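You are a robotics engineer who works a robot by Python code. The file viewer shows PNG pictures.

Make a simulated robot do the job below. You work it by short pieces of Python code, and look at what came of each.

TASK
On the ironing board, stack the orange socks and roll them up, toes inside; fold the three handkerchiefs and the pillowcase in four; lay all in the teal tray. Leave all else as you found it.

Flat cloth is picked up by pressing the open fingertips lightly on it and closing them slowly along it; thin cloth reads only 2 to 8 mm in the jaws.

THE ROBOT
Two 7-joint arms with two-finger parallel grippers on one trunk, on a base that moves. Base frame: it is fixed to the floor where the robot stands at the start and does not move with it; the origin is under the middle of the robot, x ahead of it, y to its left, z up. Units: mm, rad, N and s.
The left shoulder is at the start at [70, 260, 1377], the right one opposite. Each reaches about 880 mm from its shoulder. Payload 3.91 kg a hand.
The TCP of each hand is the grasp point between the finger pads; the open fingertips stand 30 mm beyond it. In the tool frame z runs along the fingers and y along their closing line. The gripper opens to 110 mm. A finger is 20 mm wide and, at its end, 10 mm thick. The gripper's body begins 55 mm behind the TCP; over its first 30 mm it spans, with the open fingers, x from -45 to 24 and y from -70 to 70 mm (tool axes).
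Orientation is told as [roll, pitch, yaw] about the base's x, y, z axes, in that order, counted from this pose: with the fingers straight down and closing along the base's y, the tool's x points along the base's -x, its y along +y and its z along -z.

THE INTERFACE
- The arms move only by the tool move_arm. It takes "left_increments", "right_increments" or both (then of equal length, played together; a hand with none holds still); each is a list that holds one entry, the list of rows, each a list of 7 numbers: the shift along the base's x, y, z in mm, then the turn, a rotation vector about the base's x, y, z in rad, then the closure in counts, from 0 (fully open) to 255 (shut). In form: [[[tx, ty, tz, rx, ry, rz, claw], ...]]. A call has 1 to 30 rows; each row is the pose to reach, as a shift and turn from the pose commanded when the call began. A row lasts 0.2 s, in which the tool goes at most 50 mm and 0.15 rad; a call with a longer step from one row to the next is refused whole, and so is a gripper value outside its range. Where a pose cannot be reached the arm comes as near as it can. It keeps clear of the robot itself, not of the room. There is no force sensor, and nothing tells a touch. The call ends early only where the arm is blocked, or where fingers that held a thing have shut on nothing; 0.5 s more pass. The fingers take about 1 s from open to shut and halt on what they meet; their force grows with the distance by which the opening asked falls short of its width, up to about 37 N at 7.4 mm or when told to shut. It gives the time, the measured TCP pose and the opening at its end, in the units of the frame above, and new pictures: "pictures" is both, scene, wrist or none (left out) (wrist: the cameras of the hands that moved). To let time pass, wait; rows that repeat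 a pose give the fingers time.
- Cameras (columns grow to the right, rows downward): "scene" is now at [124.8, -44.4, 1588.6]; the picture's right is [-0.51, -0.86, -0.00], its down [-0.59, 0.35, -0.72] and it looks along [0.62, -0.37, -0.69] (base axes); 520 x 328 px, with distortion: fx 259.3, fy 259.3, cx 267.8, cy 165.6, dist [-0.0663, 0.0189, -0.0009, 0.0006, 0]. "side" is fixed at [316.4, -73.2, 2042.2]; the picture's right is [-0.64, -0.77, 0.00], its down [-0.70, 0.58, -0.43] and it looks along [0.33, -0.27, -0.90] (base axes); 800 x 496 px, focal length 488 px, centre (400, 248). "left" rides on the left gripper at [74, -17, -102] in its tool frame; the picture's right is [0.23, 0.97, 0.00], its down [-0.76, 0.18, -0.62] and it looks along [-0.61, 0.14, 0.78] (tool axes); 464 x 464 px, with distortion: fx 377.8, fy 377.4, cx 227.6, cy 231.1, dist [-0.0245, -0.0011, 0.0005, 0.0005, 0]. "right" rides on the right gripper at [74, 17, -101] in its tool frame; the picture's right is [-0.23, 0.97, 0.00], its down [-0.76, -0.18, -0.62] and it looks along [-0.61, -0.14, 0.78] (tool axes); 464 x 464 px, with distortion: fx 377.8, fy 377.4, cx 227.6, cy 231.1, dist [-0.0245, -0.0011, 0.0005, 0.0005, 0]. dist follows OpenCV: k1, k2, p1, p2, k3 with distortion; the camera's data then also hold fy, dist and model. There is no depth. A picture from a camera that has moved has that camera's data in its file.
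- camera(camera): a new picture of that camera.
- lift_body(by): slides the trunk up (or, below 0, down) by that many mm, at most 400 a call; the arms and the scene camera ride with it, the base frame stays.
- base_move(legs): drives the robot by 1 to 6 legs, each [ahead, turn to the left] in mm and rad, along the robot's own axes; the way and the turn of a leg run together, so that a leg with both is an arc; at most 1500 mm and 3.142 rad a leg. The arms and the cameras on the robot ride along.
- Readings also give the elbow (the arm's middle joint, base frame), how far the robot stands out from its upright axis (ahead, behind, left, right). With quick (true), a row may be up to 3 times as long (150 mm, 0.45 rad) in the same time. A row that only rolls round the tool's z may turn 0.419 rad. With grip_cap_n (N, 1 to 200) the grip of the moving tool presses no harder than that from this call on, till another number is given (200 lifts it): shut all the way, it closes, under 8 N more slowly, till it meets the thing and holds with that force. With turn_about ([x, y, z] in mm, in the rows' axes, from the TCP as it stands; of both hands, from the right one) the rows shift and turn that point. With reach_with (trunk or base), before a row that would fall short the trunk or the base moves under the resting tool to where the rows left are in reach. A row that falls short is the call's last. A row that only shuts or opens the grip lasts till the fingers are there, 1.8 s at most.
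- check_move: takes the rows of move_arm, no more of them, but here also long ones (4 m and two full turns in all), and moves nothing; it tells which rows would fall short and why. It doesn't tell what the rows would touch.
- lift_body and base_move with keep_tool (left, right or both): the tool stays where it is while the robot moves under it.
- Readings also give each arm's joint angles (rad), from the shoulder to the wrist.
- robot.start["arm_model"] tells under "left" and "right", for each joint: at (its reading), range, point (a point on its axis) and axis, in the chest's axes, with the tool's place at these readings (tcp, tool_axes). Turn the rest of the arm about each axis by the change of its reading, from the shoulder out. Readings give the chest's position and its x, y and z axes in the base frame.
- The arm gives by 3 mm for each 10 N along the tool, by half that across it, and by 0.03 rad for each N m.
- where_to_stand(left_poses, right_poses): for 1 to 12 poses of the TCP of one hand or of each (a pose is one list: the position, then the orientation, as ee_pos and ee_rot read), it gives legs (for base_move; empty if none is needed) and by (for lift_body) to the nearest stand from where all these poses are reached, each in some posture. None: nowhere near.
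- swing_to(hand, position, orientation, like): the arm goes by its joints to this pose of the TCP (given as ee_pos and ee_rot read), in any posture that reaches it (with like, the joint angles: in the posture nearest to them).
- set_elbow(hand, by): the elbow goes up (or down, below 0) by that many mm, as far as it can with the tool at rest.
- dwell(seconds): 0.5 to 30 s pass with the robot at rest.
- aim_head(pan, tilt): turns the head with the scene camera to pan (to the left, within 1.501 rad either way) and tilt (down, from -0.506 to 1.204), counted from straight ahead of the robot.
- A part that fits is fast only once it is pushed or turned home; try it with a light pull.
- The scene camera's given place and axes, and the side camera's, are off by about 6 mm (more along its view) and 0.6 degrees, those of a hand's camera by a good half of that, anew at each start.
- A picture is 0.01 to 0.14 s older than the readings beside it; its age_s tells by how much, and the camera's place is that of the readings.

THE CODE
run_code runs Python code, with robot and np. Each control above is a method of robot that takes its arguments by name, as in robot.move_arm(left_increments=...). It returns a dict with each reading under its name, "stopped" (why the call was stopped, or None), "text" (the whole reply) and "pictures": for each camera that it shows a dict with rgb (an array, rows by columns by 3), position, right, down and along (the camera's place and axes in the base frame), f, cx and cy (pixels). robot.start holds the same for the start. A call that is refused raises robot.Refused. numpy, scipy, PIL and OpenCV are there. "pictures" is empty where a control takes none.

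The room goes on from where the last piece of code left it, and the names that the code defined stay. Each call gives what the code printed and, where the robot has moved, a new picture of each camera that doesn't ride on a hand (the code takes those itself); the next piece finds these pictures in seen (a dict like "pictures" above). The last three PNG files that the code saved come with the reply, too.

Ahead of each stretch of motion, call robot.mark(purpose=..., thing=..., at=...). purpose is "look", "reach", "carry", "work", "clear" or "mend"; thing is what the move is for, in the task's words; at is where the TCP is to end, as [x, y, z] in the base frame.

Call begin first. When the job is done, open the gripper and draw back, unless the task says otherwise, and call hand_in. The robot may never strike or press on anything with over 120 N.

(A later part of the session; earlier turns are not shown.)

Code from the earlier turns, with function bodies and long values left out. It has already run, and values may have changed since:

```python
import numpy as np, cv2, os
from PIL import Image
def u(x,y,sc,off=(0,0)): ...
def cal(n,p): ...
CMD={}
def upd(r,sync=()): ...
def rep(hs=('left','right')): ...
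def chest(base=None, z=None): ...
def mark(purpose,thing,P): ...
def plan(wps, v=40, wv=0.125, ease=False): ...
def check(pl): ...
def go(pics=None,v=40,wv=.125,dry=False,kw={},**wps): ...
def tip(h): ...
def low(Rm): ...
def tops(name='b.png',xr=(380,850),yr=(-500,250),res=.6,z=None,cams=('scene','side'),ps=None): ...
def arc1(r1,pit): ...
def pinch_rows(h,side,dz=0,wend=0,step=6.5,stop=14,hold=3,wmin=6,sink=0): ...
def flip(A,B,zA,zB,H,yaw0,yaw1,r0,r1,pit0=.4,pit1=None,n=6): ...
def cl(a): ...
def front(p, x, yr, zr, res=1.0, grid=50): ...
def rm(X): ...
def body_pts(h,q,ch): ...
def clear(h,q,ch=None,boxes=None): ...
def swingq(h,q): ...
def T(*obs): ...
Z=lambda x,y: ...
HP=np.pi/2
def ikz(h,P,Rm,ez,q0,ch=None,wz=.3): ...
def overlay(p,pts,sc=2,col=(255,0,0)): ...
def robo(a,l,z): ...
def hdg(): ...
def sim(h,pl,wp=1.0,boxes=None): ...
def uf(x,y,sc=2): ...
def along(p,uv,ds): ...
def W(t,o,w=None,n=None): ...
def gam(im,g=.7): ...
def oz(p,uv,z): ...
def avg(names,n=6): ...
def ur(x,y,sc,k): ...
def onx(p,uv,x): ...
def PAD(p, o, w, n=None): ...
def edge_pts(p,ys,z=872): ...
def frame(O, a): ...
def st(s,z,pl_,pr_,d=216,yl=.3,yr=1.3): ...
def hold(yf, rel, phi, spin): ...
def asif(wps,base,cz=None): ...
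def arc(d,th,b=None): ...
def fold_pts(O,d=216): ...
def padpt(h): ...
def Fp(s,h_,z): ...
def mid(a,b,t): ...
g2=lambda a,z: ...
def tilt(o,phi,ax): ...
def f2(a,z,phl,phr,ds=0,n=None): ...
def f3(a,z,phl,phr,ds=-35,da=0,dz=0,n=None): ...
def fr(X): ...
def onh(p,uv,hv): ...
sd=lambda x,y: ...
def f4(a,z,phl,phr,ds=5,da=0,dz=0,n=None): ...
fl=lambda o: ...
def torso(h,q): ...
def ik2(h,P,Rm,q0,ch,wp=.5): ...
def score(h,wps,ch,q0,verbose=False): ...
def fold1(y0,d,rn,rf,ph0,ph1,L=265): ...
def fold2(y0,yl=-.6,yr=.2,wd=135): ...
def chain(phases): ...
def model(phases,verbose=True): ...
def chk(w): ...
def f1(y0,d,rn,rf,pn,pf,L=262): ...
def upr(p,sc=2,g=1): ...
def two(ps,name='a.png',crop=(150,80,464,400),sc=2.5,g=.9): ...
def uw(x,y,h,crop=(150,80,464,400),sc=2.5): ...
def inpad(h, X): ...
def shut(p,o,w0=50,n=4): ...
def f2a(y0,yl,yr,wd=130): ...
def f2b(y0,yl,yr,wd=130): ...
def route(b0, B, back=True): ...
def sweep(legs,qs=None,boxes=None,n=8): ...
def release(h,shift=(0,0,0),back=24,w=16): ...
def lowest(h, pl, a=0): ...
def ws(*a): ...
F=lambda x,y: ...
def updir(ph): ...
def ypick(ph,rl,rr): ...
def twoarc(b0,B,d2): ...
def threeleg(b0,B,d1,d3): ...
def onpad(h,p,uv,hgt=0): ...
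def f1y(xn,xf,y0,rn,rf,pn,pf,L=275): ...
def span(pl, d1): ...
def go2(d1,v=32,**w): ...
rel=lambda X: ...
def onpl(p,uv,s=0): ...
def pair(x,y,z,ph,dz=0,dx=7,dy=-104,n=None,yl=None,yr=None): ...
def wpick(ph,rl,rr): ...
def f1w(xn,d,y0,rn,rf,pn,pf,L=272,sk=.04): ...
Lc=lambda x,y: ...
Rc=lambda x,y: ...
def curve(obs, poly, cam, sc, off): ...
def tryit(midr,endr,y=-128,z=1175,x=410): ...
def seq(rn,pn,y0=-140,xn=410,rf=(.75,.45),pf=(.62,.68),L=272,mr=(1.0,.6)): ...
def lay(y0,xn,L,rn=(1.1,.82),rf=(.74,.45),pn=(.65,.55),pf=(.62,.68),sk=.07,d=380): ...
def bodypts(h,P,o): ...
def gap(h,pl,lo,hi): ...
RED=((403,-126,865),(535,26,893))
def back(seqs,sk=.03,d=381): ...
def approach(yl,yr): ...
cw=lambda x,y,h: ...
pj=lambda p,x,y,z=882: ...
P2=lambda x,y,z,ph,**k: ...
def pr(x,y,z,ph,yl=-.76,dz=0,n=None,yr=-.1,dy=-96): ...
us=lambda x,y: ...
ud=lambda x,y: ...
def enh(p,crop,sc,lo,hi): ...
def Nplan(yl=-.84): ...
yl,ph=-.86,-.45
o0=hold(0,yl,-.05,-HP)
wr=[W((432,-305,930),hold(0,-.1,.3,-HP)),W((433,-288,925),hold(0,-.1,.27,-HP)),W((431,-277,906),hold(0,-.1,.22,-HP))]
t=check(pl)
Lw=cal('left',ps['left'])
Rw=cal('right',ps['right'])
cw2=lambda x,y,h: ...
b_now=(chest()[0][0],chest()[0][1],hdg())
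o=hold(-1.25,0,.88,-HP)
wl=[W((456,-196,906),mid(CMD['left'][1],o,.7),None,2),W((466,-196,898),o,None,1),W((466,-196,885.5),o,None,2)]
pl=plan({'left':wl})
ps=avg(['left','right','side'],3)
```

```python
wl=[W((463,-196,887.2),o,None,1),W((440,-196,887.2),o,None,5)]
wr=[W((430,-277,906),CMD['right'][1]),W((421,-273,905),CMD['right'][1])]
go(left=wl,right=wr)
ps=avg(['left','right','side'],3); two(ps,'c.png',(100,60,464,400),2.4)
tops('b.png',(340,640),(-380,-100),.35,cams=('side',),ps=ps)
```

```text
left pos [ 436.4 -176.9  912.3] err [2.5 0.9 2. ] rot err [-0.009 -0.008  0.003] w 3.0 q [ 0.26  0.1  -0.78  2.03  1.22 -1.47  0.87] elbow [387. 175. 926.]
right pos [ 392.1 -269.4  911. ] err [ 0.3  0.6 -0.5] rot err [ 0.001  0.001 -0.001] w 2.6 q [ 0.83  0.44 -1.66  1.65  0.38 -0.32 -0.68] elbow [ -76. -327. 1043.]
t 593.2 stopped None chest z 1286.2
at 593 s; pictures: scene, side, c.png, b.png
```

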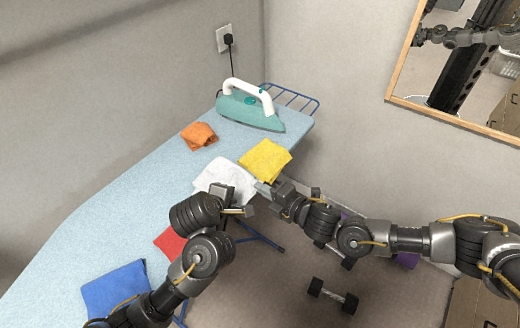

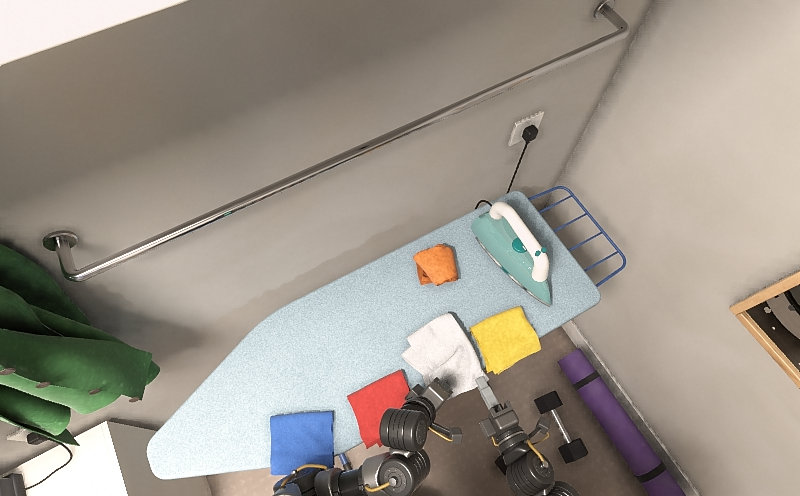

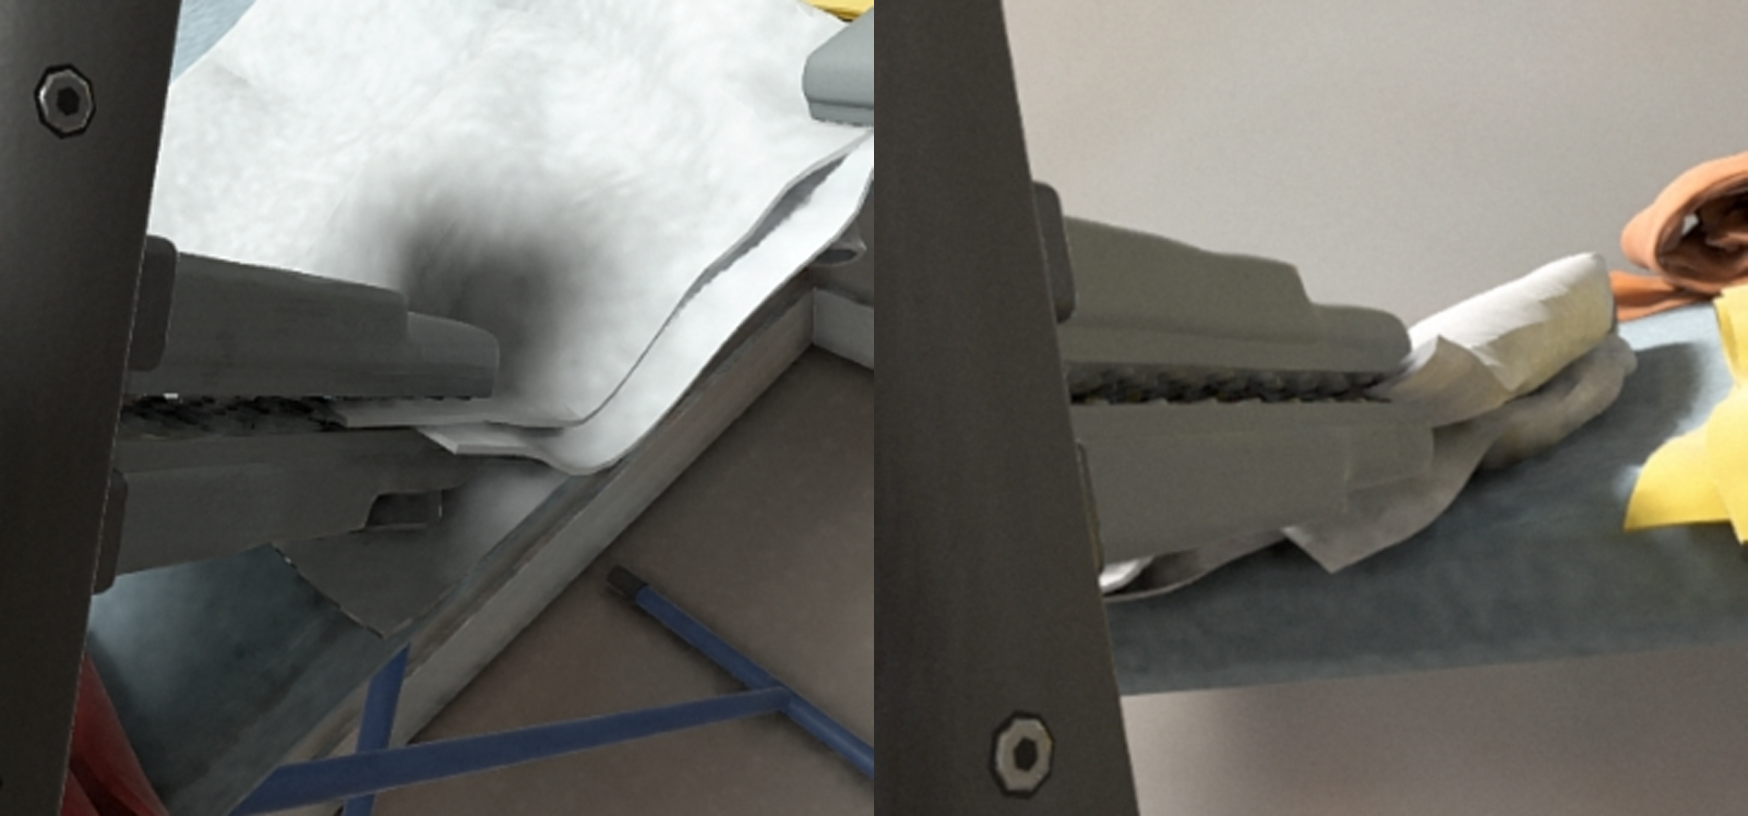

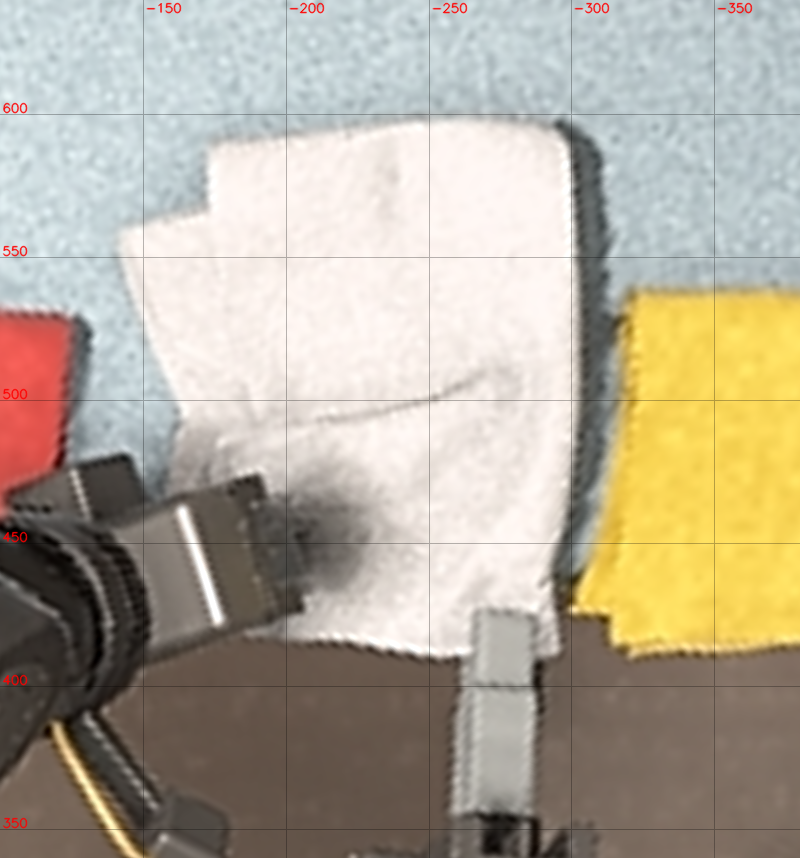

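```python
r=upd(robot.lift_body(by=125,keep_tool='both'),('left','right')); rep(); print(tip('left').round(1),tip('right').round(1))
ps=avg(['left','right','side','scene'],3); two(ps,'c.png',(100,60,464,400),2.4)
tops('b.png',(340,660),(-480,260),.6,ps=ps)
Lw=cal('left',ps['left']); Rw=cal('right',ps['right'])
```

```text
left pos [ 435.3 -176.7  912.3] err [0. 0. 0.] rot err [0. 0. 0.] w 3.0 q [ 0.12 -0.09 -0.52  2.01  1.02 -1.37  0.73] elbow [307. 178. 934.]
right pos [ 392.1 -269.   910.5] err [0. 0. 0.] rot err [0. 0. 0.] w 2.6 q [ 0.81  0.42 -1.67  1.59  0.41 -0.28 -0.69] elbow [ -73. -320. 1054.]
t 594.3 stopped None chest z 1303.7
[ 441.5 -195.1  889.4] [ 421.3 -271.9  904. ]
at 594 s; pictures: scene, side, c.png, b.png
```

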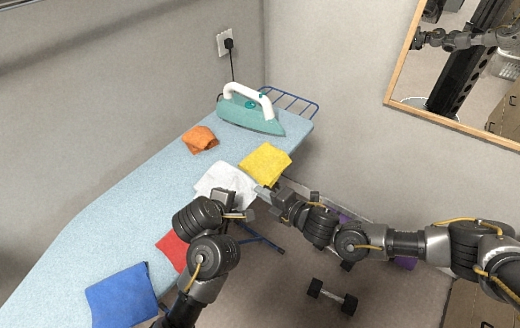

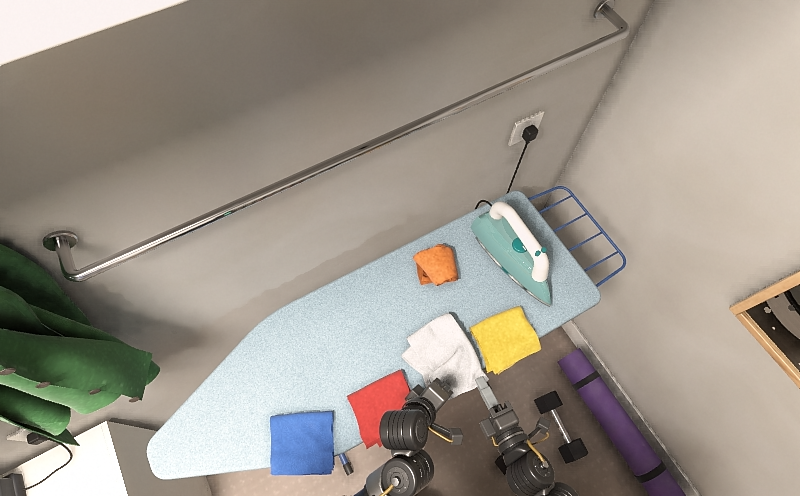

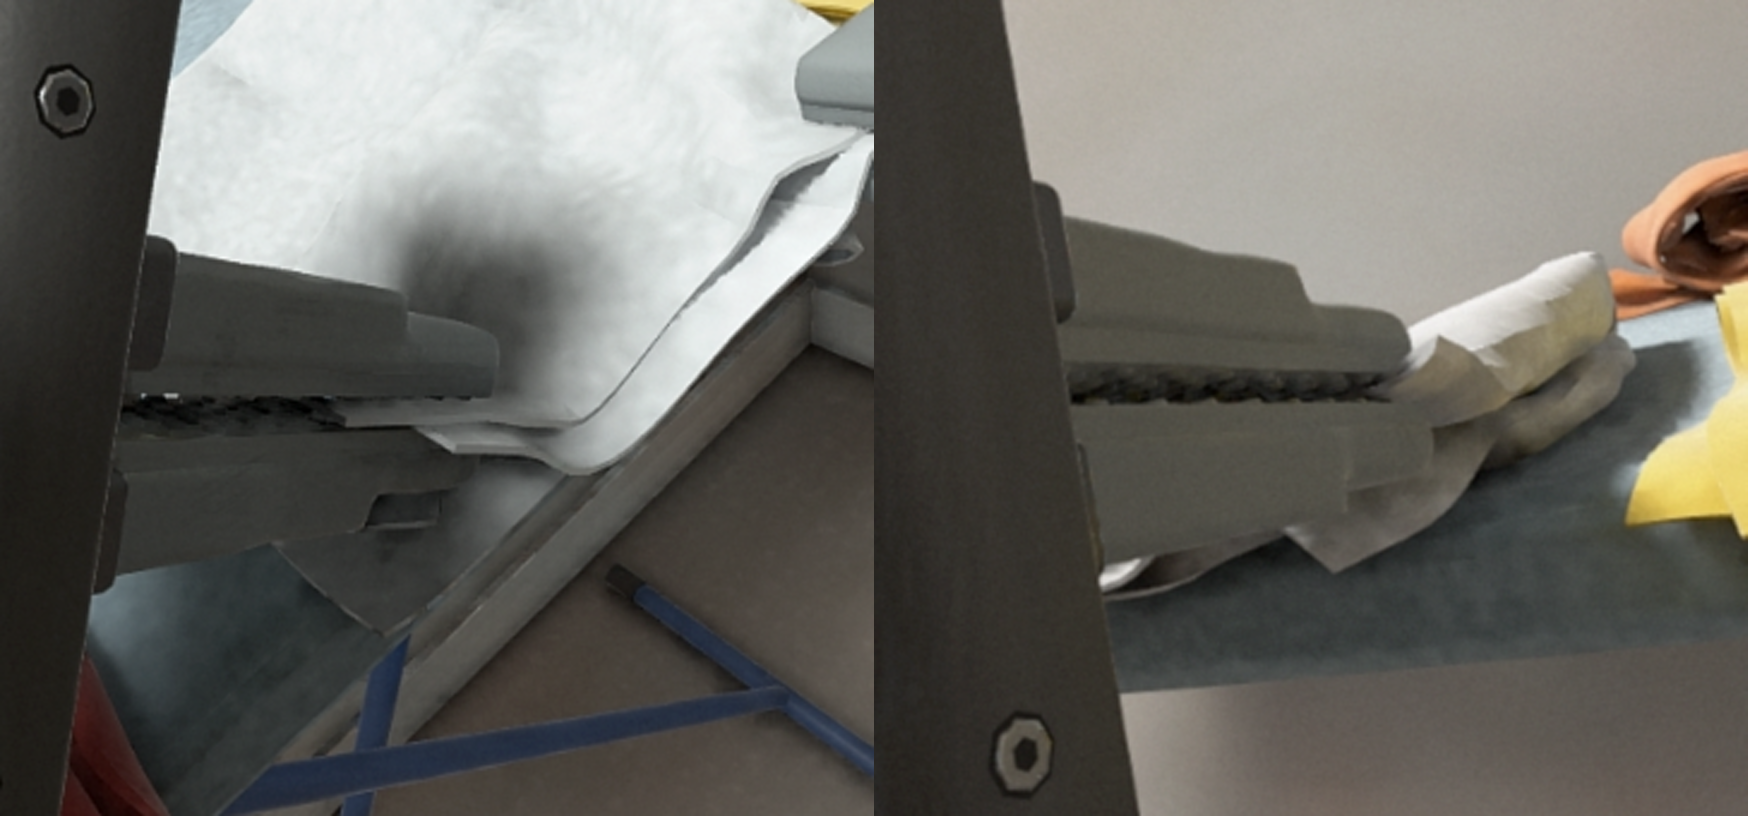

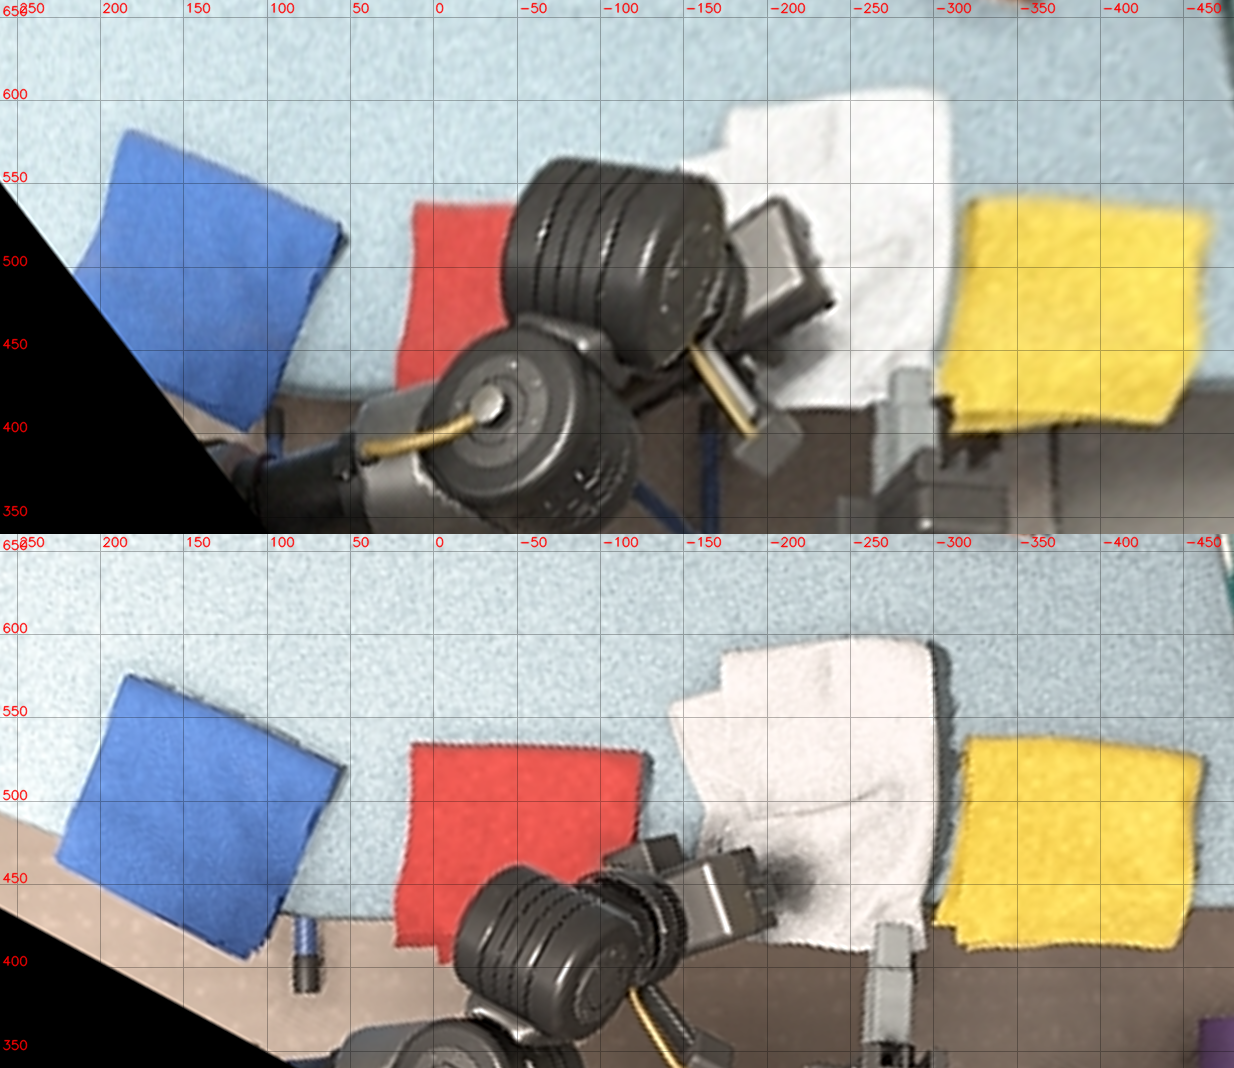

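```python
print(r['text'][:600])
print('A edge',[oz(Lw,cw2(a,b,'left'),880).round() for a,b in ((383,637),(275,542),(470,575),(570,478))])
print('lower crease',T((Rw,cw2(1335,572,'right')),(Lw,cw2(862,252,'left'))),[onx(Rw,cw2(1335,572,'right'),x).round() for x in (405,413,421)])
print([onx(Rw,cw2(a,b,'right'),435).round() for a,b in ((1440,512),(1480,465))])
two(ps,'c.png',(280,130,464,330),5)
```

```text
time_s: 594.3
left_ee_pos: [391.5, -259.7, 912.3]
left_ee_rot: [-0.702, -0.005, 0.122]
left_gripper_width: 3.0
left_joint angles: [0.119, -0.089, -0.525, 2.007, 1.016, -1.372, 0.733]
left_elbow: [336.0, 113.0, 934.0]
left hand out of reach, approached as far as the arm can: row 1
right_ee_pos: [330.9, -341.5, 910.5]
right_ee_rot: [-1.351, 0.021, 1.274]
right_gripper_width: 2.6
right_joint angles: [0.806, 0.421, -1.672, 1.592, 0.407, -0.284, -0.686]
right_elbow: [-135.0, -299.0, 1054.0]
trunk travel left (down, up): [-814.0, 126.0]
robot x, y, heading: [86.2, 156.6, -1.157]
stands out: [580.0, 
A edge [array([ 421., -163.,  880.]), array([ 449., -161.,  880.]), array([ 419., -179.,  880.]), array([ 419., -201.,  880.])]
lower crease (array([ 412. , -262.4,  880.6]), [0.5, 0.5]) [array([ 405., -265.,  882.]), array([ 413., -261.,  880.]), array([ 421., -258.,  877.])]
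[array([ 435., -273.,  881.]), array([ 435., -281.,  887.])]
at 594 s; pictures: c.png
```

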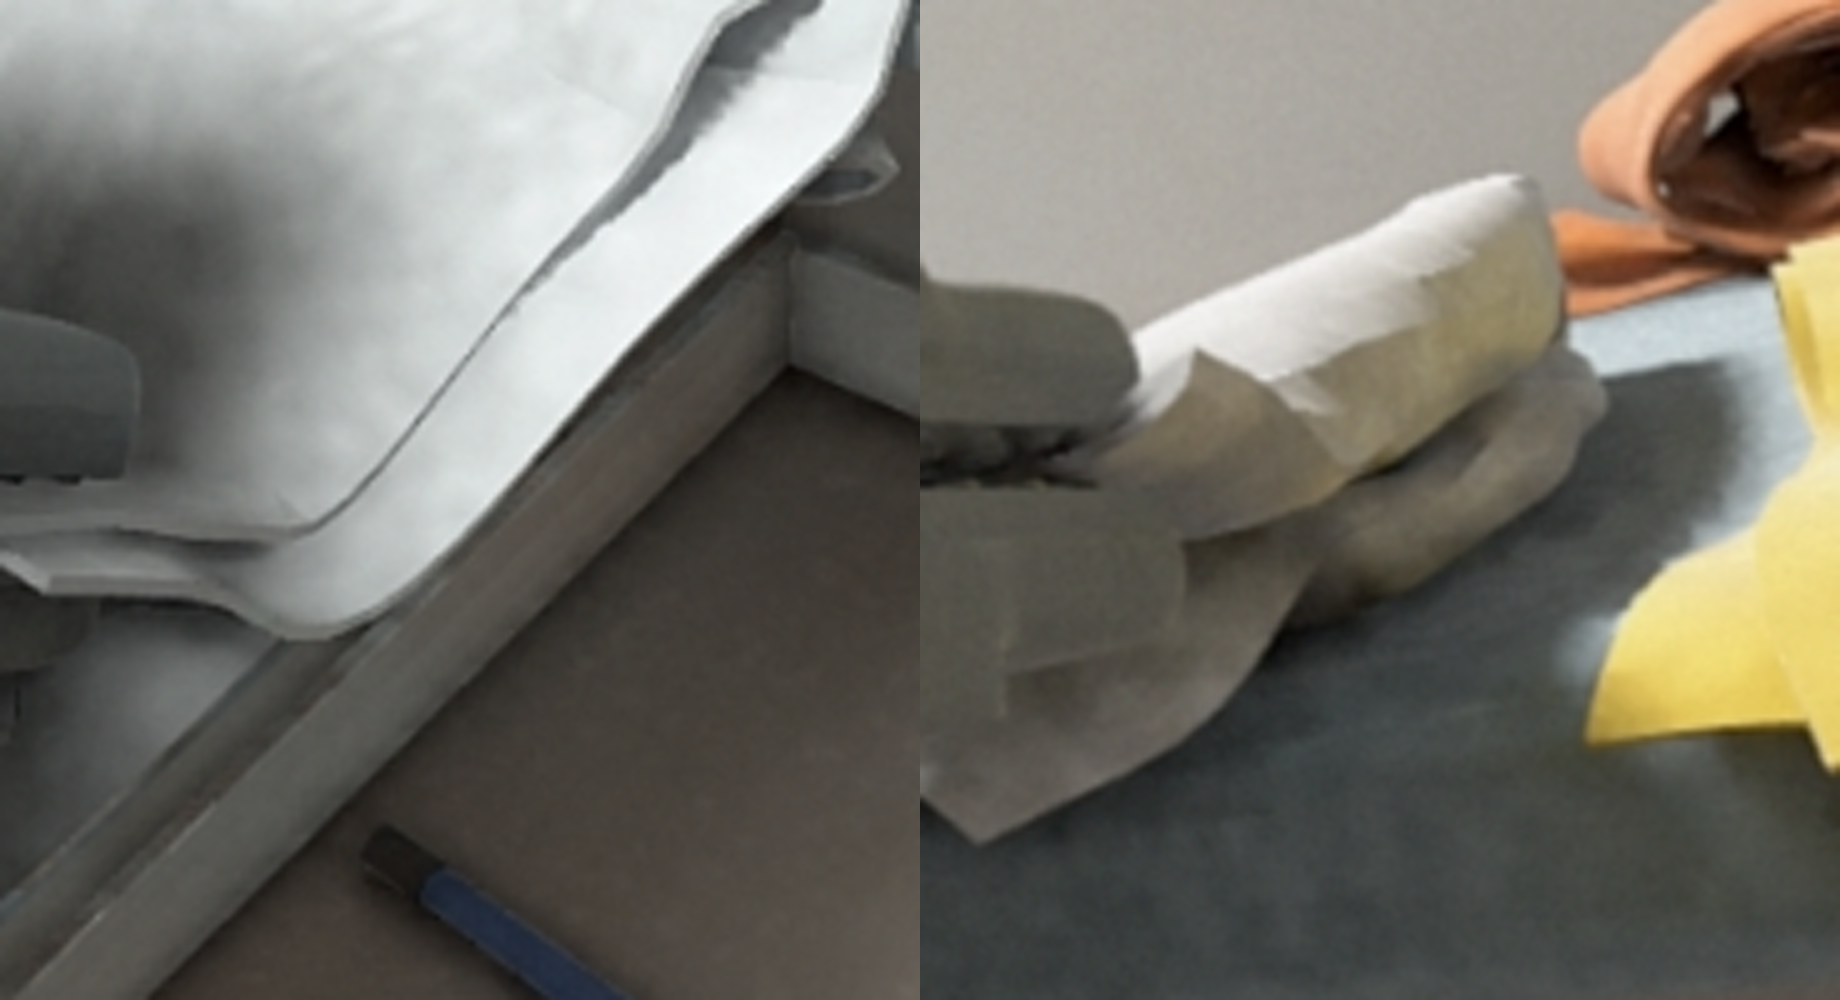

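```python
ol=CMD['left'][1]; p=padpt('left'); orr=CMD['right'][1]; q=padpt('right')
o2=hold(-1.1,0,.76,-HP)
wl=[PAD(p+[-7,0,6],mid(ol,o2,.6),0,2),PAD(p+[-7,0,6],o2,16,2),PAD(p+[-24,26,10],o2,18,3),PAD(p+[-50,42,14],hold(-.95,0,.6,-HP),30,2)]
wr=[PAD(q+[7,6,-2],orr,0,2),PAD(q+[7,6,-2],orr,16,2),PAD(q+[-17,8,-2],orr,18,3),PAD(q+[-36,8,-12],hold(0,-.1,.15,-HP),40,2)]
pl=plan({'left':wl,'right':wr}); t=check(pl); print(t,gap('left',pl,*RED)); sim('left',pl,boxes={'blue':((400,50,870),(580,230,895))})
if t=='every row is in reach':
    mark('clear','pillowcase',wl[-1][0]); go(left=wl,right=wr)
    ps=avg(['left','right','side','scene'],4); two(ps,'c.png',(100,60,464,400),2.4)
    tops('b.png',(340,640),(-380,-100),.4,ps=ps)
```

```text
every row is in reach [15, 15, 15, 15, 16, 18, 20, 19, 36]
left model end q [-0.13 -0.2  -0.72  2.14  1.18 -0.78  0.76] err 0.0 clear {'blue': -3} elbow [215. 230. 937.]
left pos [ 380.5 -139.   929.8] err [-1.3  0.1 -2.3] rot err [ 0.006  0.01  -0.002] w 30.0 q [-0.06 -0.12 -0.83  2.13  1.31 -0.81  0.79] elbow [250. 226. 931.]
right pos [ 358.4 -262.3  915.3] err [-0.2 -1.4  0.1] rot err [ 0.004 -0.001 -0.001] w 40.3 q [ 0.75  0.49 -1.68  1.67  0.51 -0.22 -0.75] elbow [-105. -316. 1046.]
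t 596.5 stopped None chest z 1304.3
at 597 s; pictures: scene, side, c.png, b.png
```

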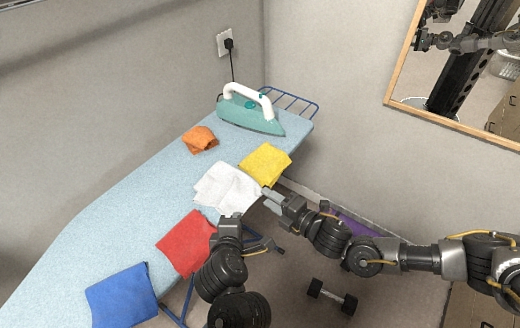

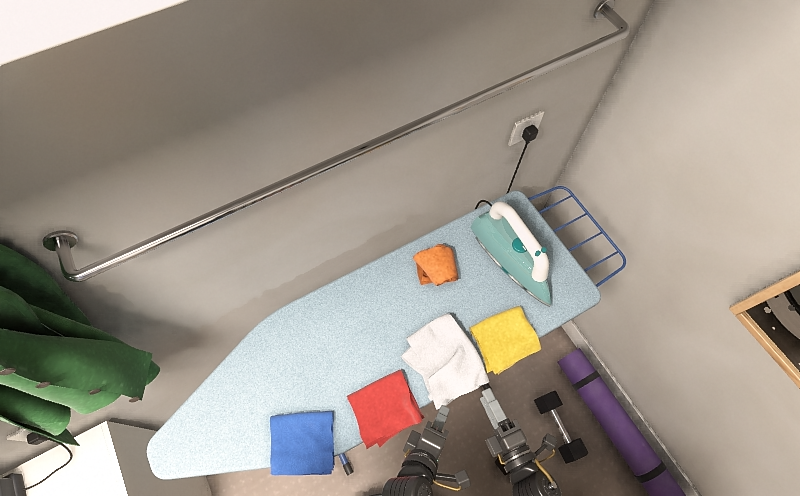

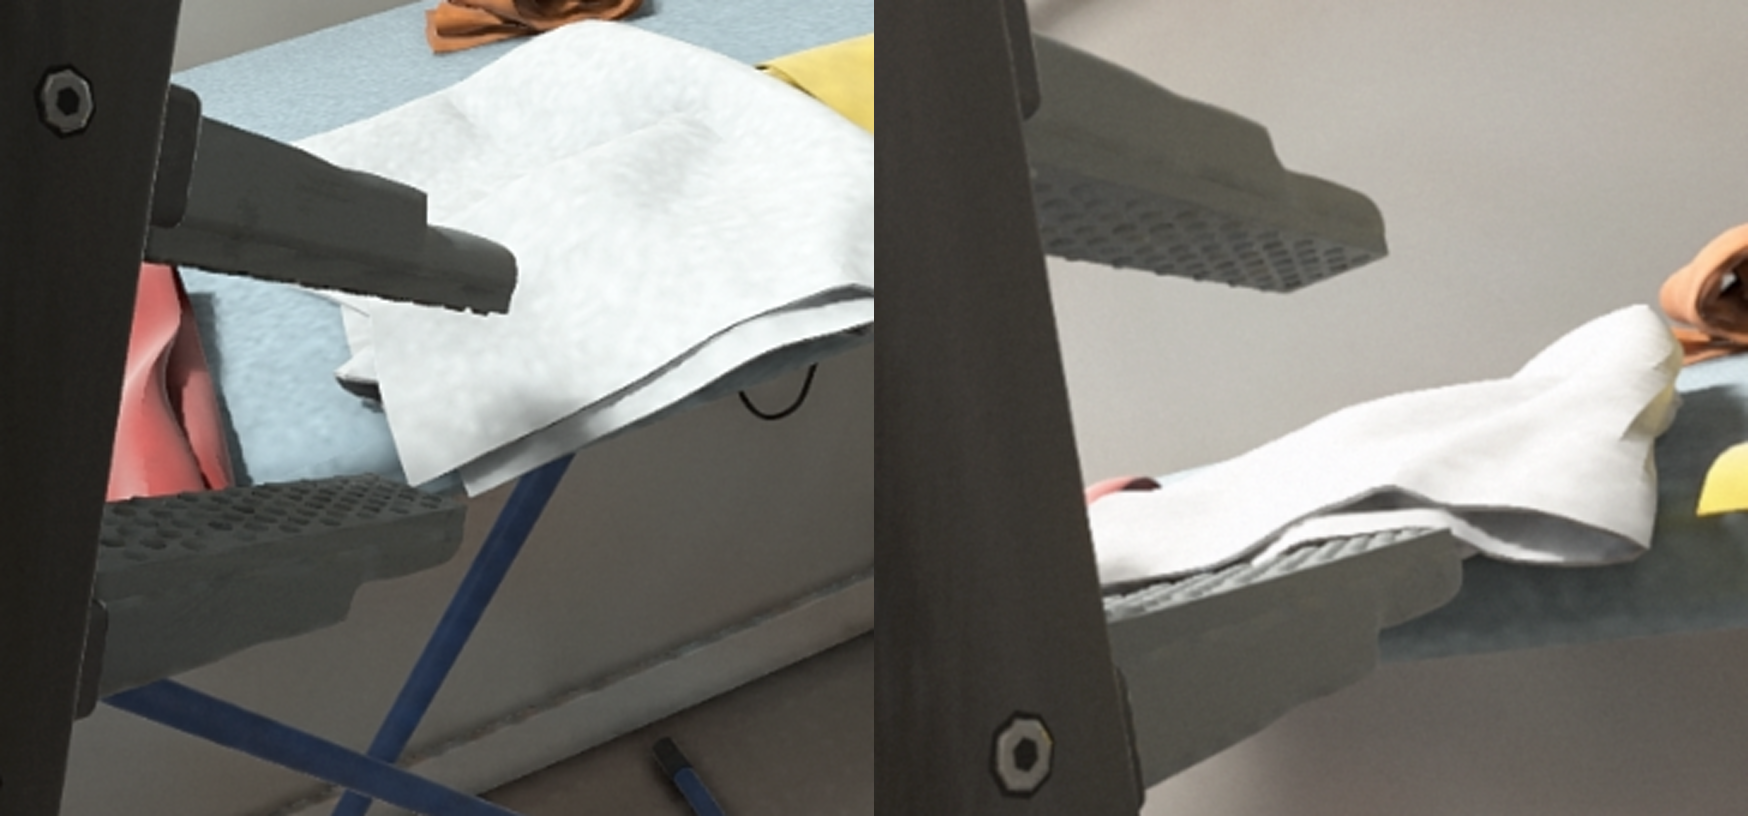

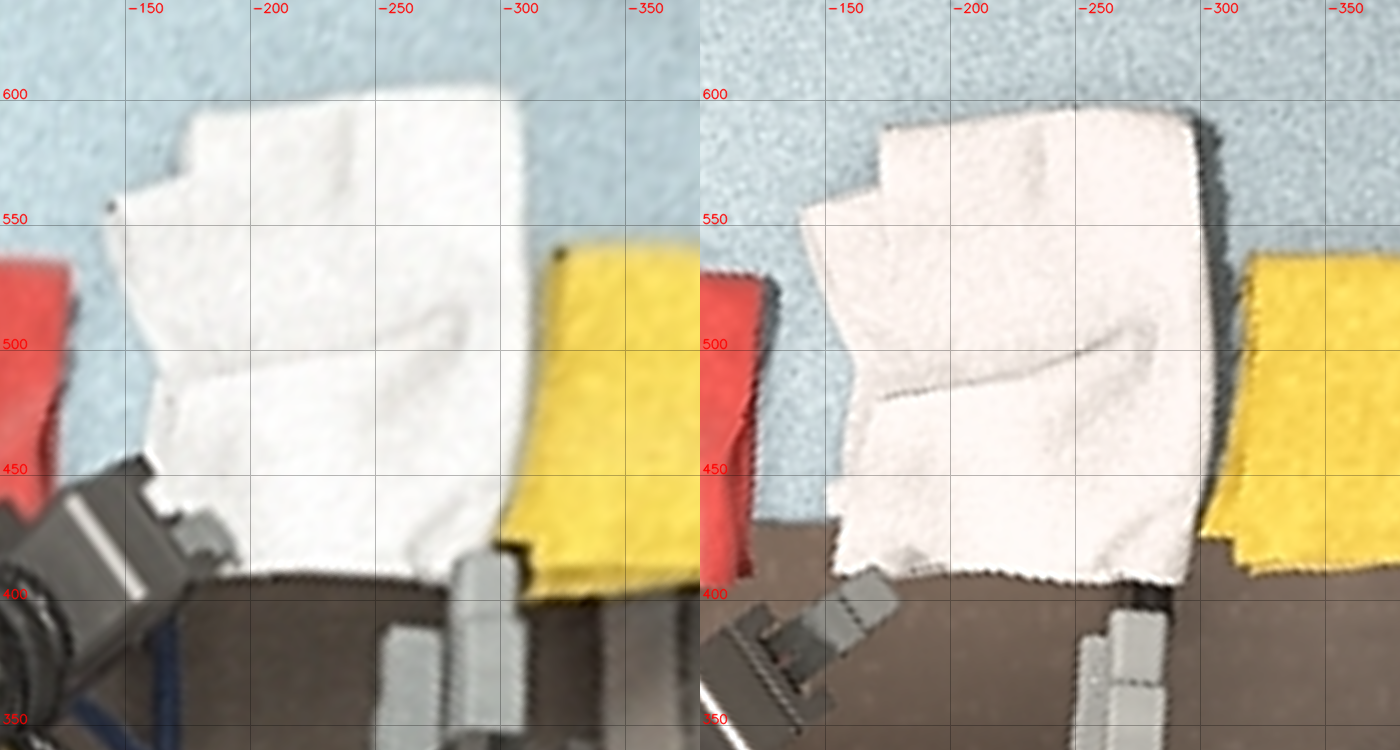

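```python
oL=hold(0,-.82,0,-HP); oR=hold(0,.05,0,-HP)
wl=[PAD((382,-158,885),mid(CMD['left'][1],oL,.5),46),PAD((388,-162,850),oL,56)]
wr=[PAD((386,-258,870),mid(CMD['right'][1],oR,.5),50),PAD((394,-255,852),oR,56)]
pl=plan({'left':wl,'right':wr}); t=check(pl); print(t,gap('left',pl,*RED))
if t=='every row is in reach':
    mark('reach','pillowcase',wl[-1][0]); go(left=wl,right=wr)
    ps=avg(['left','right','side','scene'],4); two(ps,'c.png',(130,130,464,350),2.9)
```

```text
every row is in reach [40, 40, 41, 39, 39, 40]
left pos [ 365.8 -140.1  875.9] err [-1.7 -0.  -2.1] rot err [ 0.002  0.008 -0.001] w 55.9 q [-0.15 -0.02 -0.92  1.6   1.05  0.13  1.54] elbow [258. 275. 928.]
right pos [ 363.4 -257.4  880. ] err [-0.6 -0.9  0. ] rot err [-0.002 -0.     0.002] w 54.4 q [ 0.69  0.42 -1.69  1.39  0.55  0.19 -0.69] elbow [ -89. -295. 1026.]
t 598.2 stopped None chest z 1303.9
at 598 s; pictures: scene, side, c.png
```

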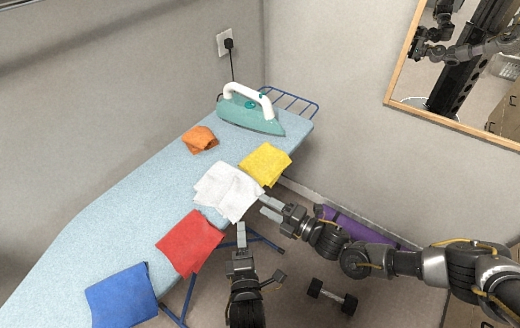

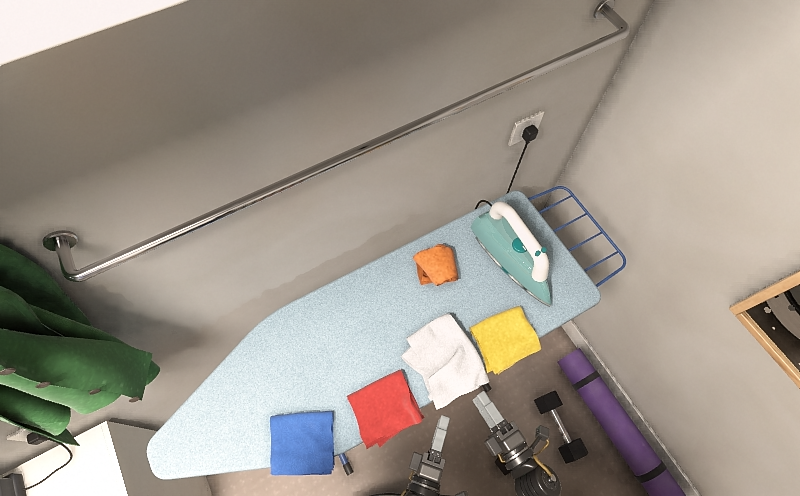

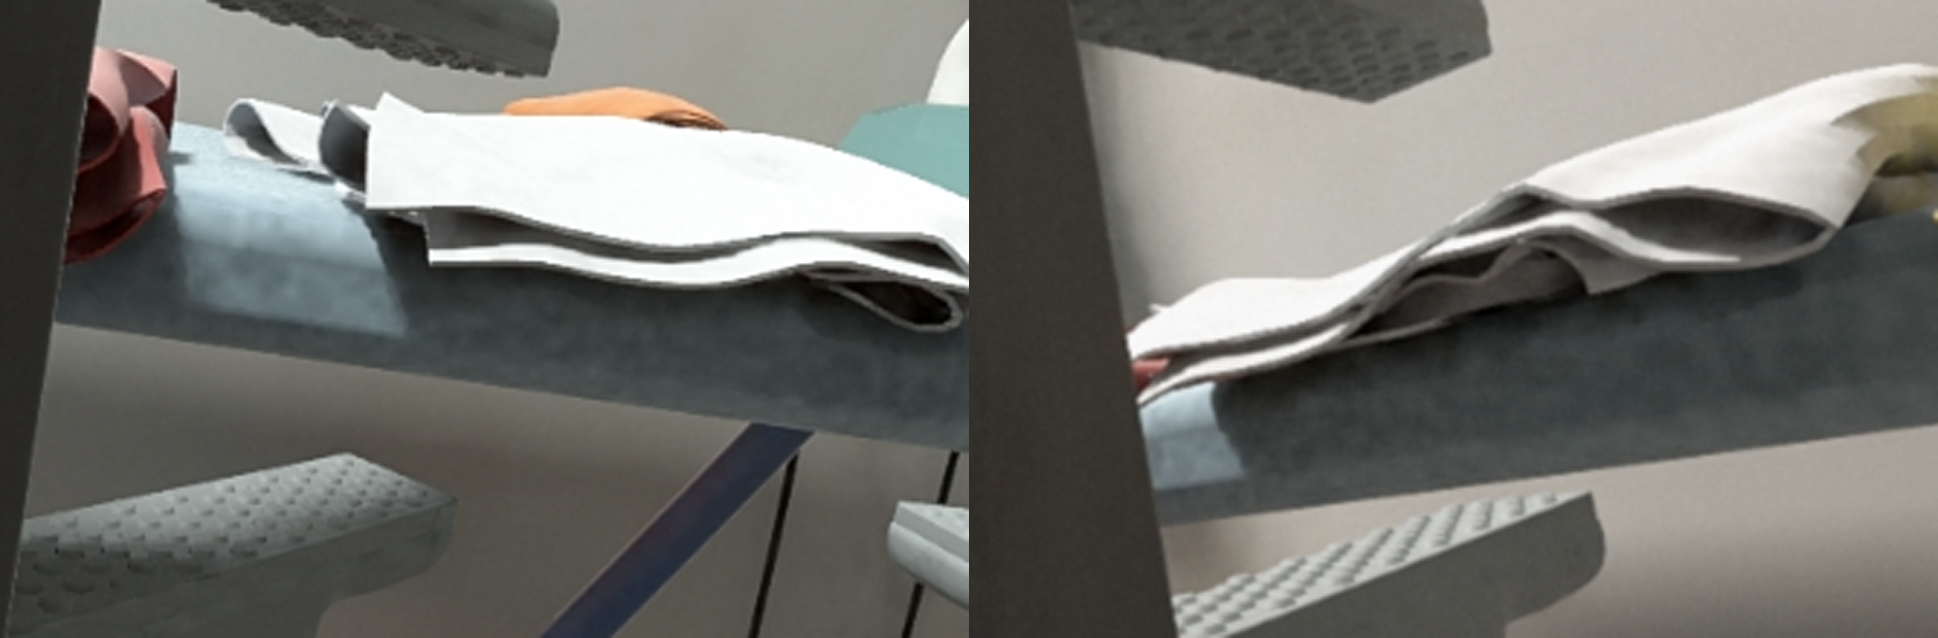

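```python
ps=avg(['left','right','side'],8)
Lw=cal('left',ps['left']); Rw=cal('right',ps['right'])
cr=(190,150,464,270); sc=7
ims=[cv2.resize(np.ascontiguousarray(np.rot90(gam(ps[h]['rgb'],.6),-1)[cr[1]:cr[3],cr[0]:cr[2]]),None,fx=sc,fy=sc,interpolation=cv2.INTER_CUBIC) for h in ('left','right')]
Image.fromarray(np.vstack(ims)).save('c.png')
def c3(x,y,h,cr=cr,sc=sc):
    if h=='right': y-=(cr[3]-cr[1])*sc
    a,b=u(x,y,sc,cr[:2]); return (b,463-a)
```

```text
at 598 s; pictures: c.png
```

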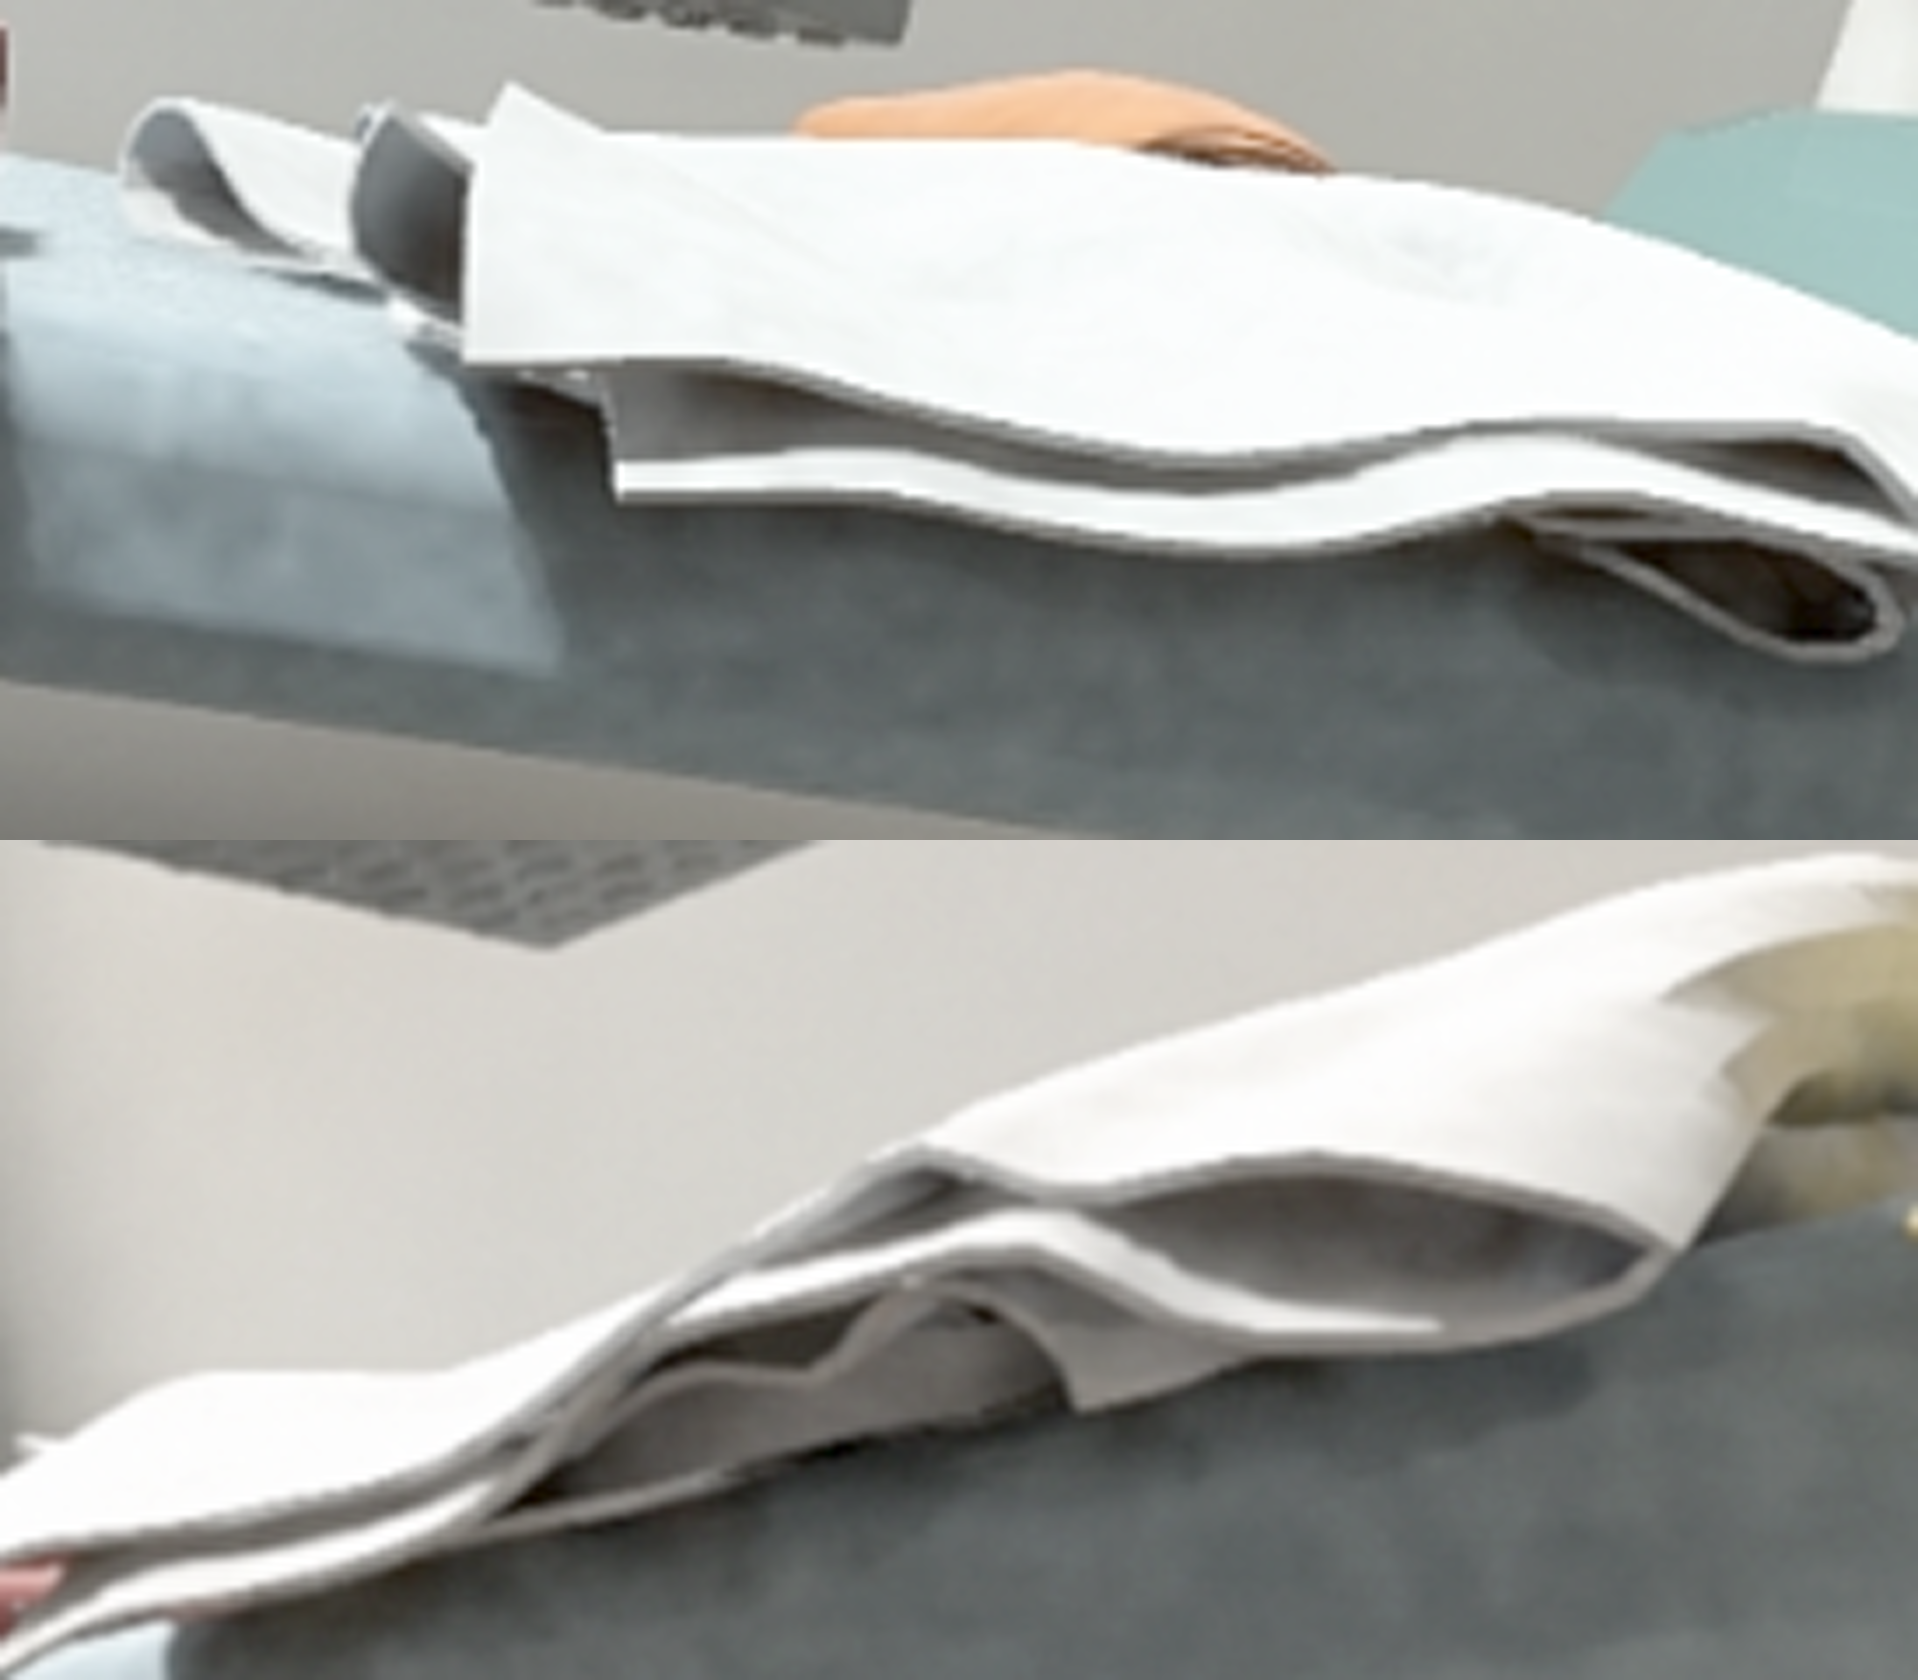

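```python
print('lower crease',T((Lw,c3(1895,625,'left')),(Rw,c3(1075,1400,'right'))),'top crease',[onx(Rw,c3(1675,1250,'right'),x).round() for x in (405,410)])
print('B wave',T((Lw,c3(1620,520,'left')),(Rw,c3(690,1360,'right'))))
for yl,yr in ((-.5,.3),(-.6,.3),(-.68,.25),(-.6,.2)):
    oL=hold(0,yl,0,-HP); oR=hold(0,yr,0,-HP); oR2=hold(0,yr+.07,0,-HP)
    w={'left':[PAD((402,-177,856),oL,54),PAD((425,-192,860),oL,50),PAD((425,-192,862),oL,50),PAD((425,-192,881),oL,2),PAD((425,-192,1100),hold(0,yl,.3,-HP),2)],
       'right':[PAD((410,-254,856),oR,54),PAD((429.5,-250,858),oR,50),PAD((414,-250,881),oR2,2),PAD((414,-250,881),oR2,2),PAD((414,-250,1100),hold(0,yr+.07,.3,-HP),2)]}
    pl=plan(w); print(yl,yr,check(pl)[:170],min(gap('left',pl,*RED)))
```

```text
lower crease (array([ 410.6, -262. ,  878.9]), [2.3, 2.3]) top crease [array([ 405., -295.,  876.]), array([ 410., -294.,  877.])]
B wave (array([ 409.7, -238.1,  884.9]), [0.3, 0.3])
-0.5 0.3 left hand would fall short: row 3, 4, 5, 6, 7, 8, 9, 10, 11, 12, 13, 14, 15, 16 (row 3: the arm would meet the robot's body; short by 11.0 mm and 0.105 rad; the last pose 31
-0.6 0.3 left hand would fall short: row 12, 13, 14, 15 (row 12: the arm would meet the robot's body; short by 26.0 mm and 0.035 rad; the last pose is in reach with the trunk move 22
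-0.68 0.25 left hand would fall short: row 13, 14, 15 (row 13: the arm would meet the robot's body; short by 20.0 mm and 0.017 rad; the last pose is in reach with the trunk moved by 15
-0.6 0.2 left hand would fall short: row 12, 13, 14, 15 (row 12: the arm would meet the robot's body; short by 26.0 mm and 0.035 rad; the last pose is in reach with the trunk move 22
at 598 s; pictures: scene, side
```

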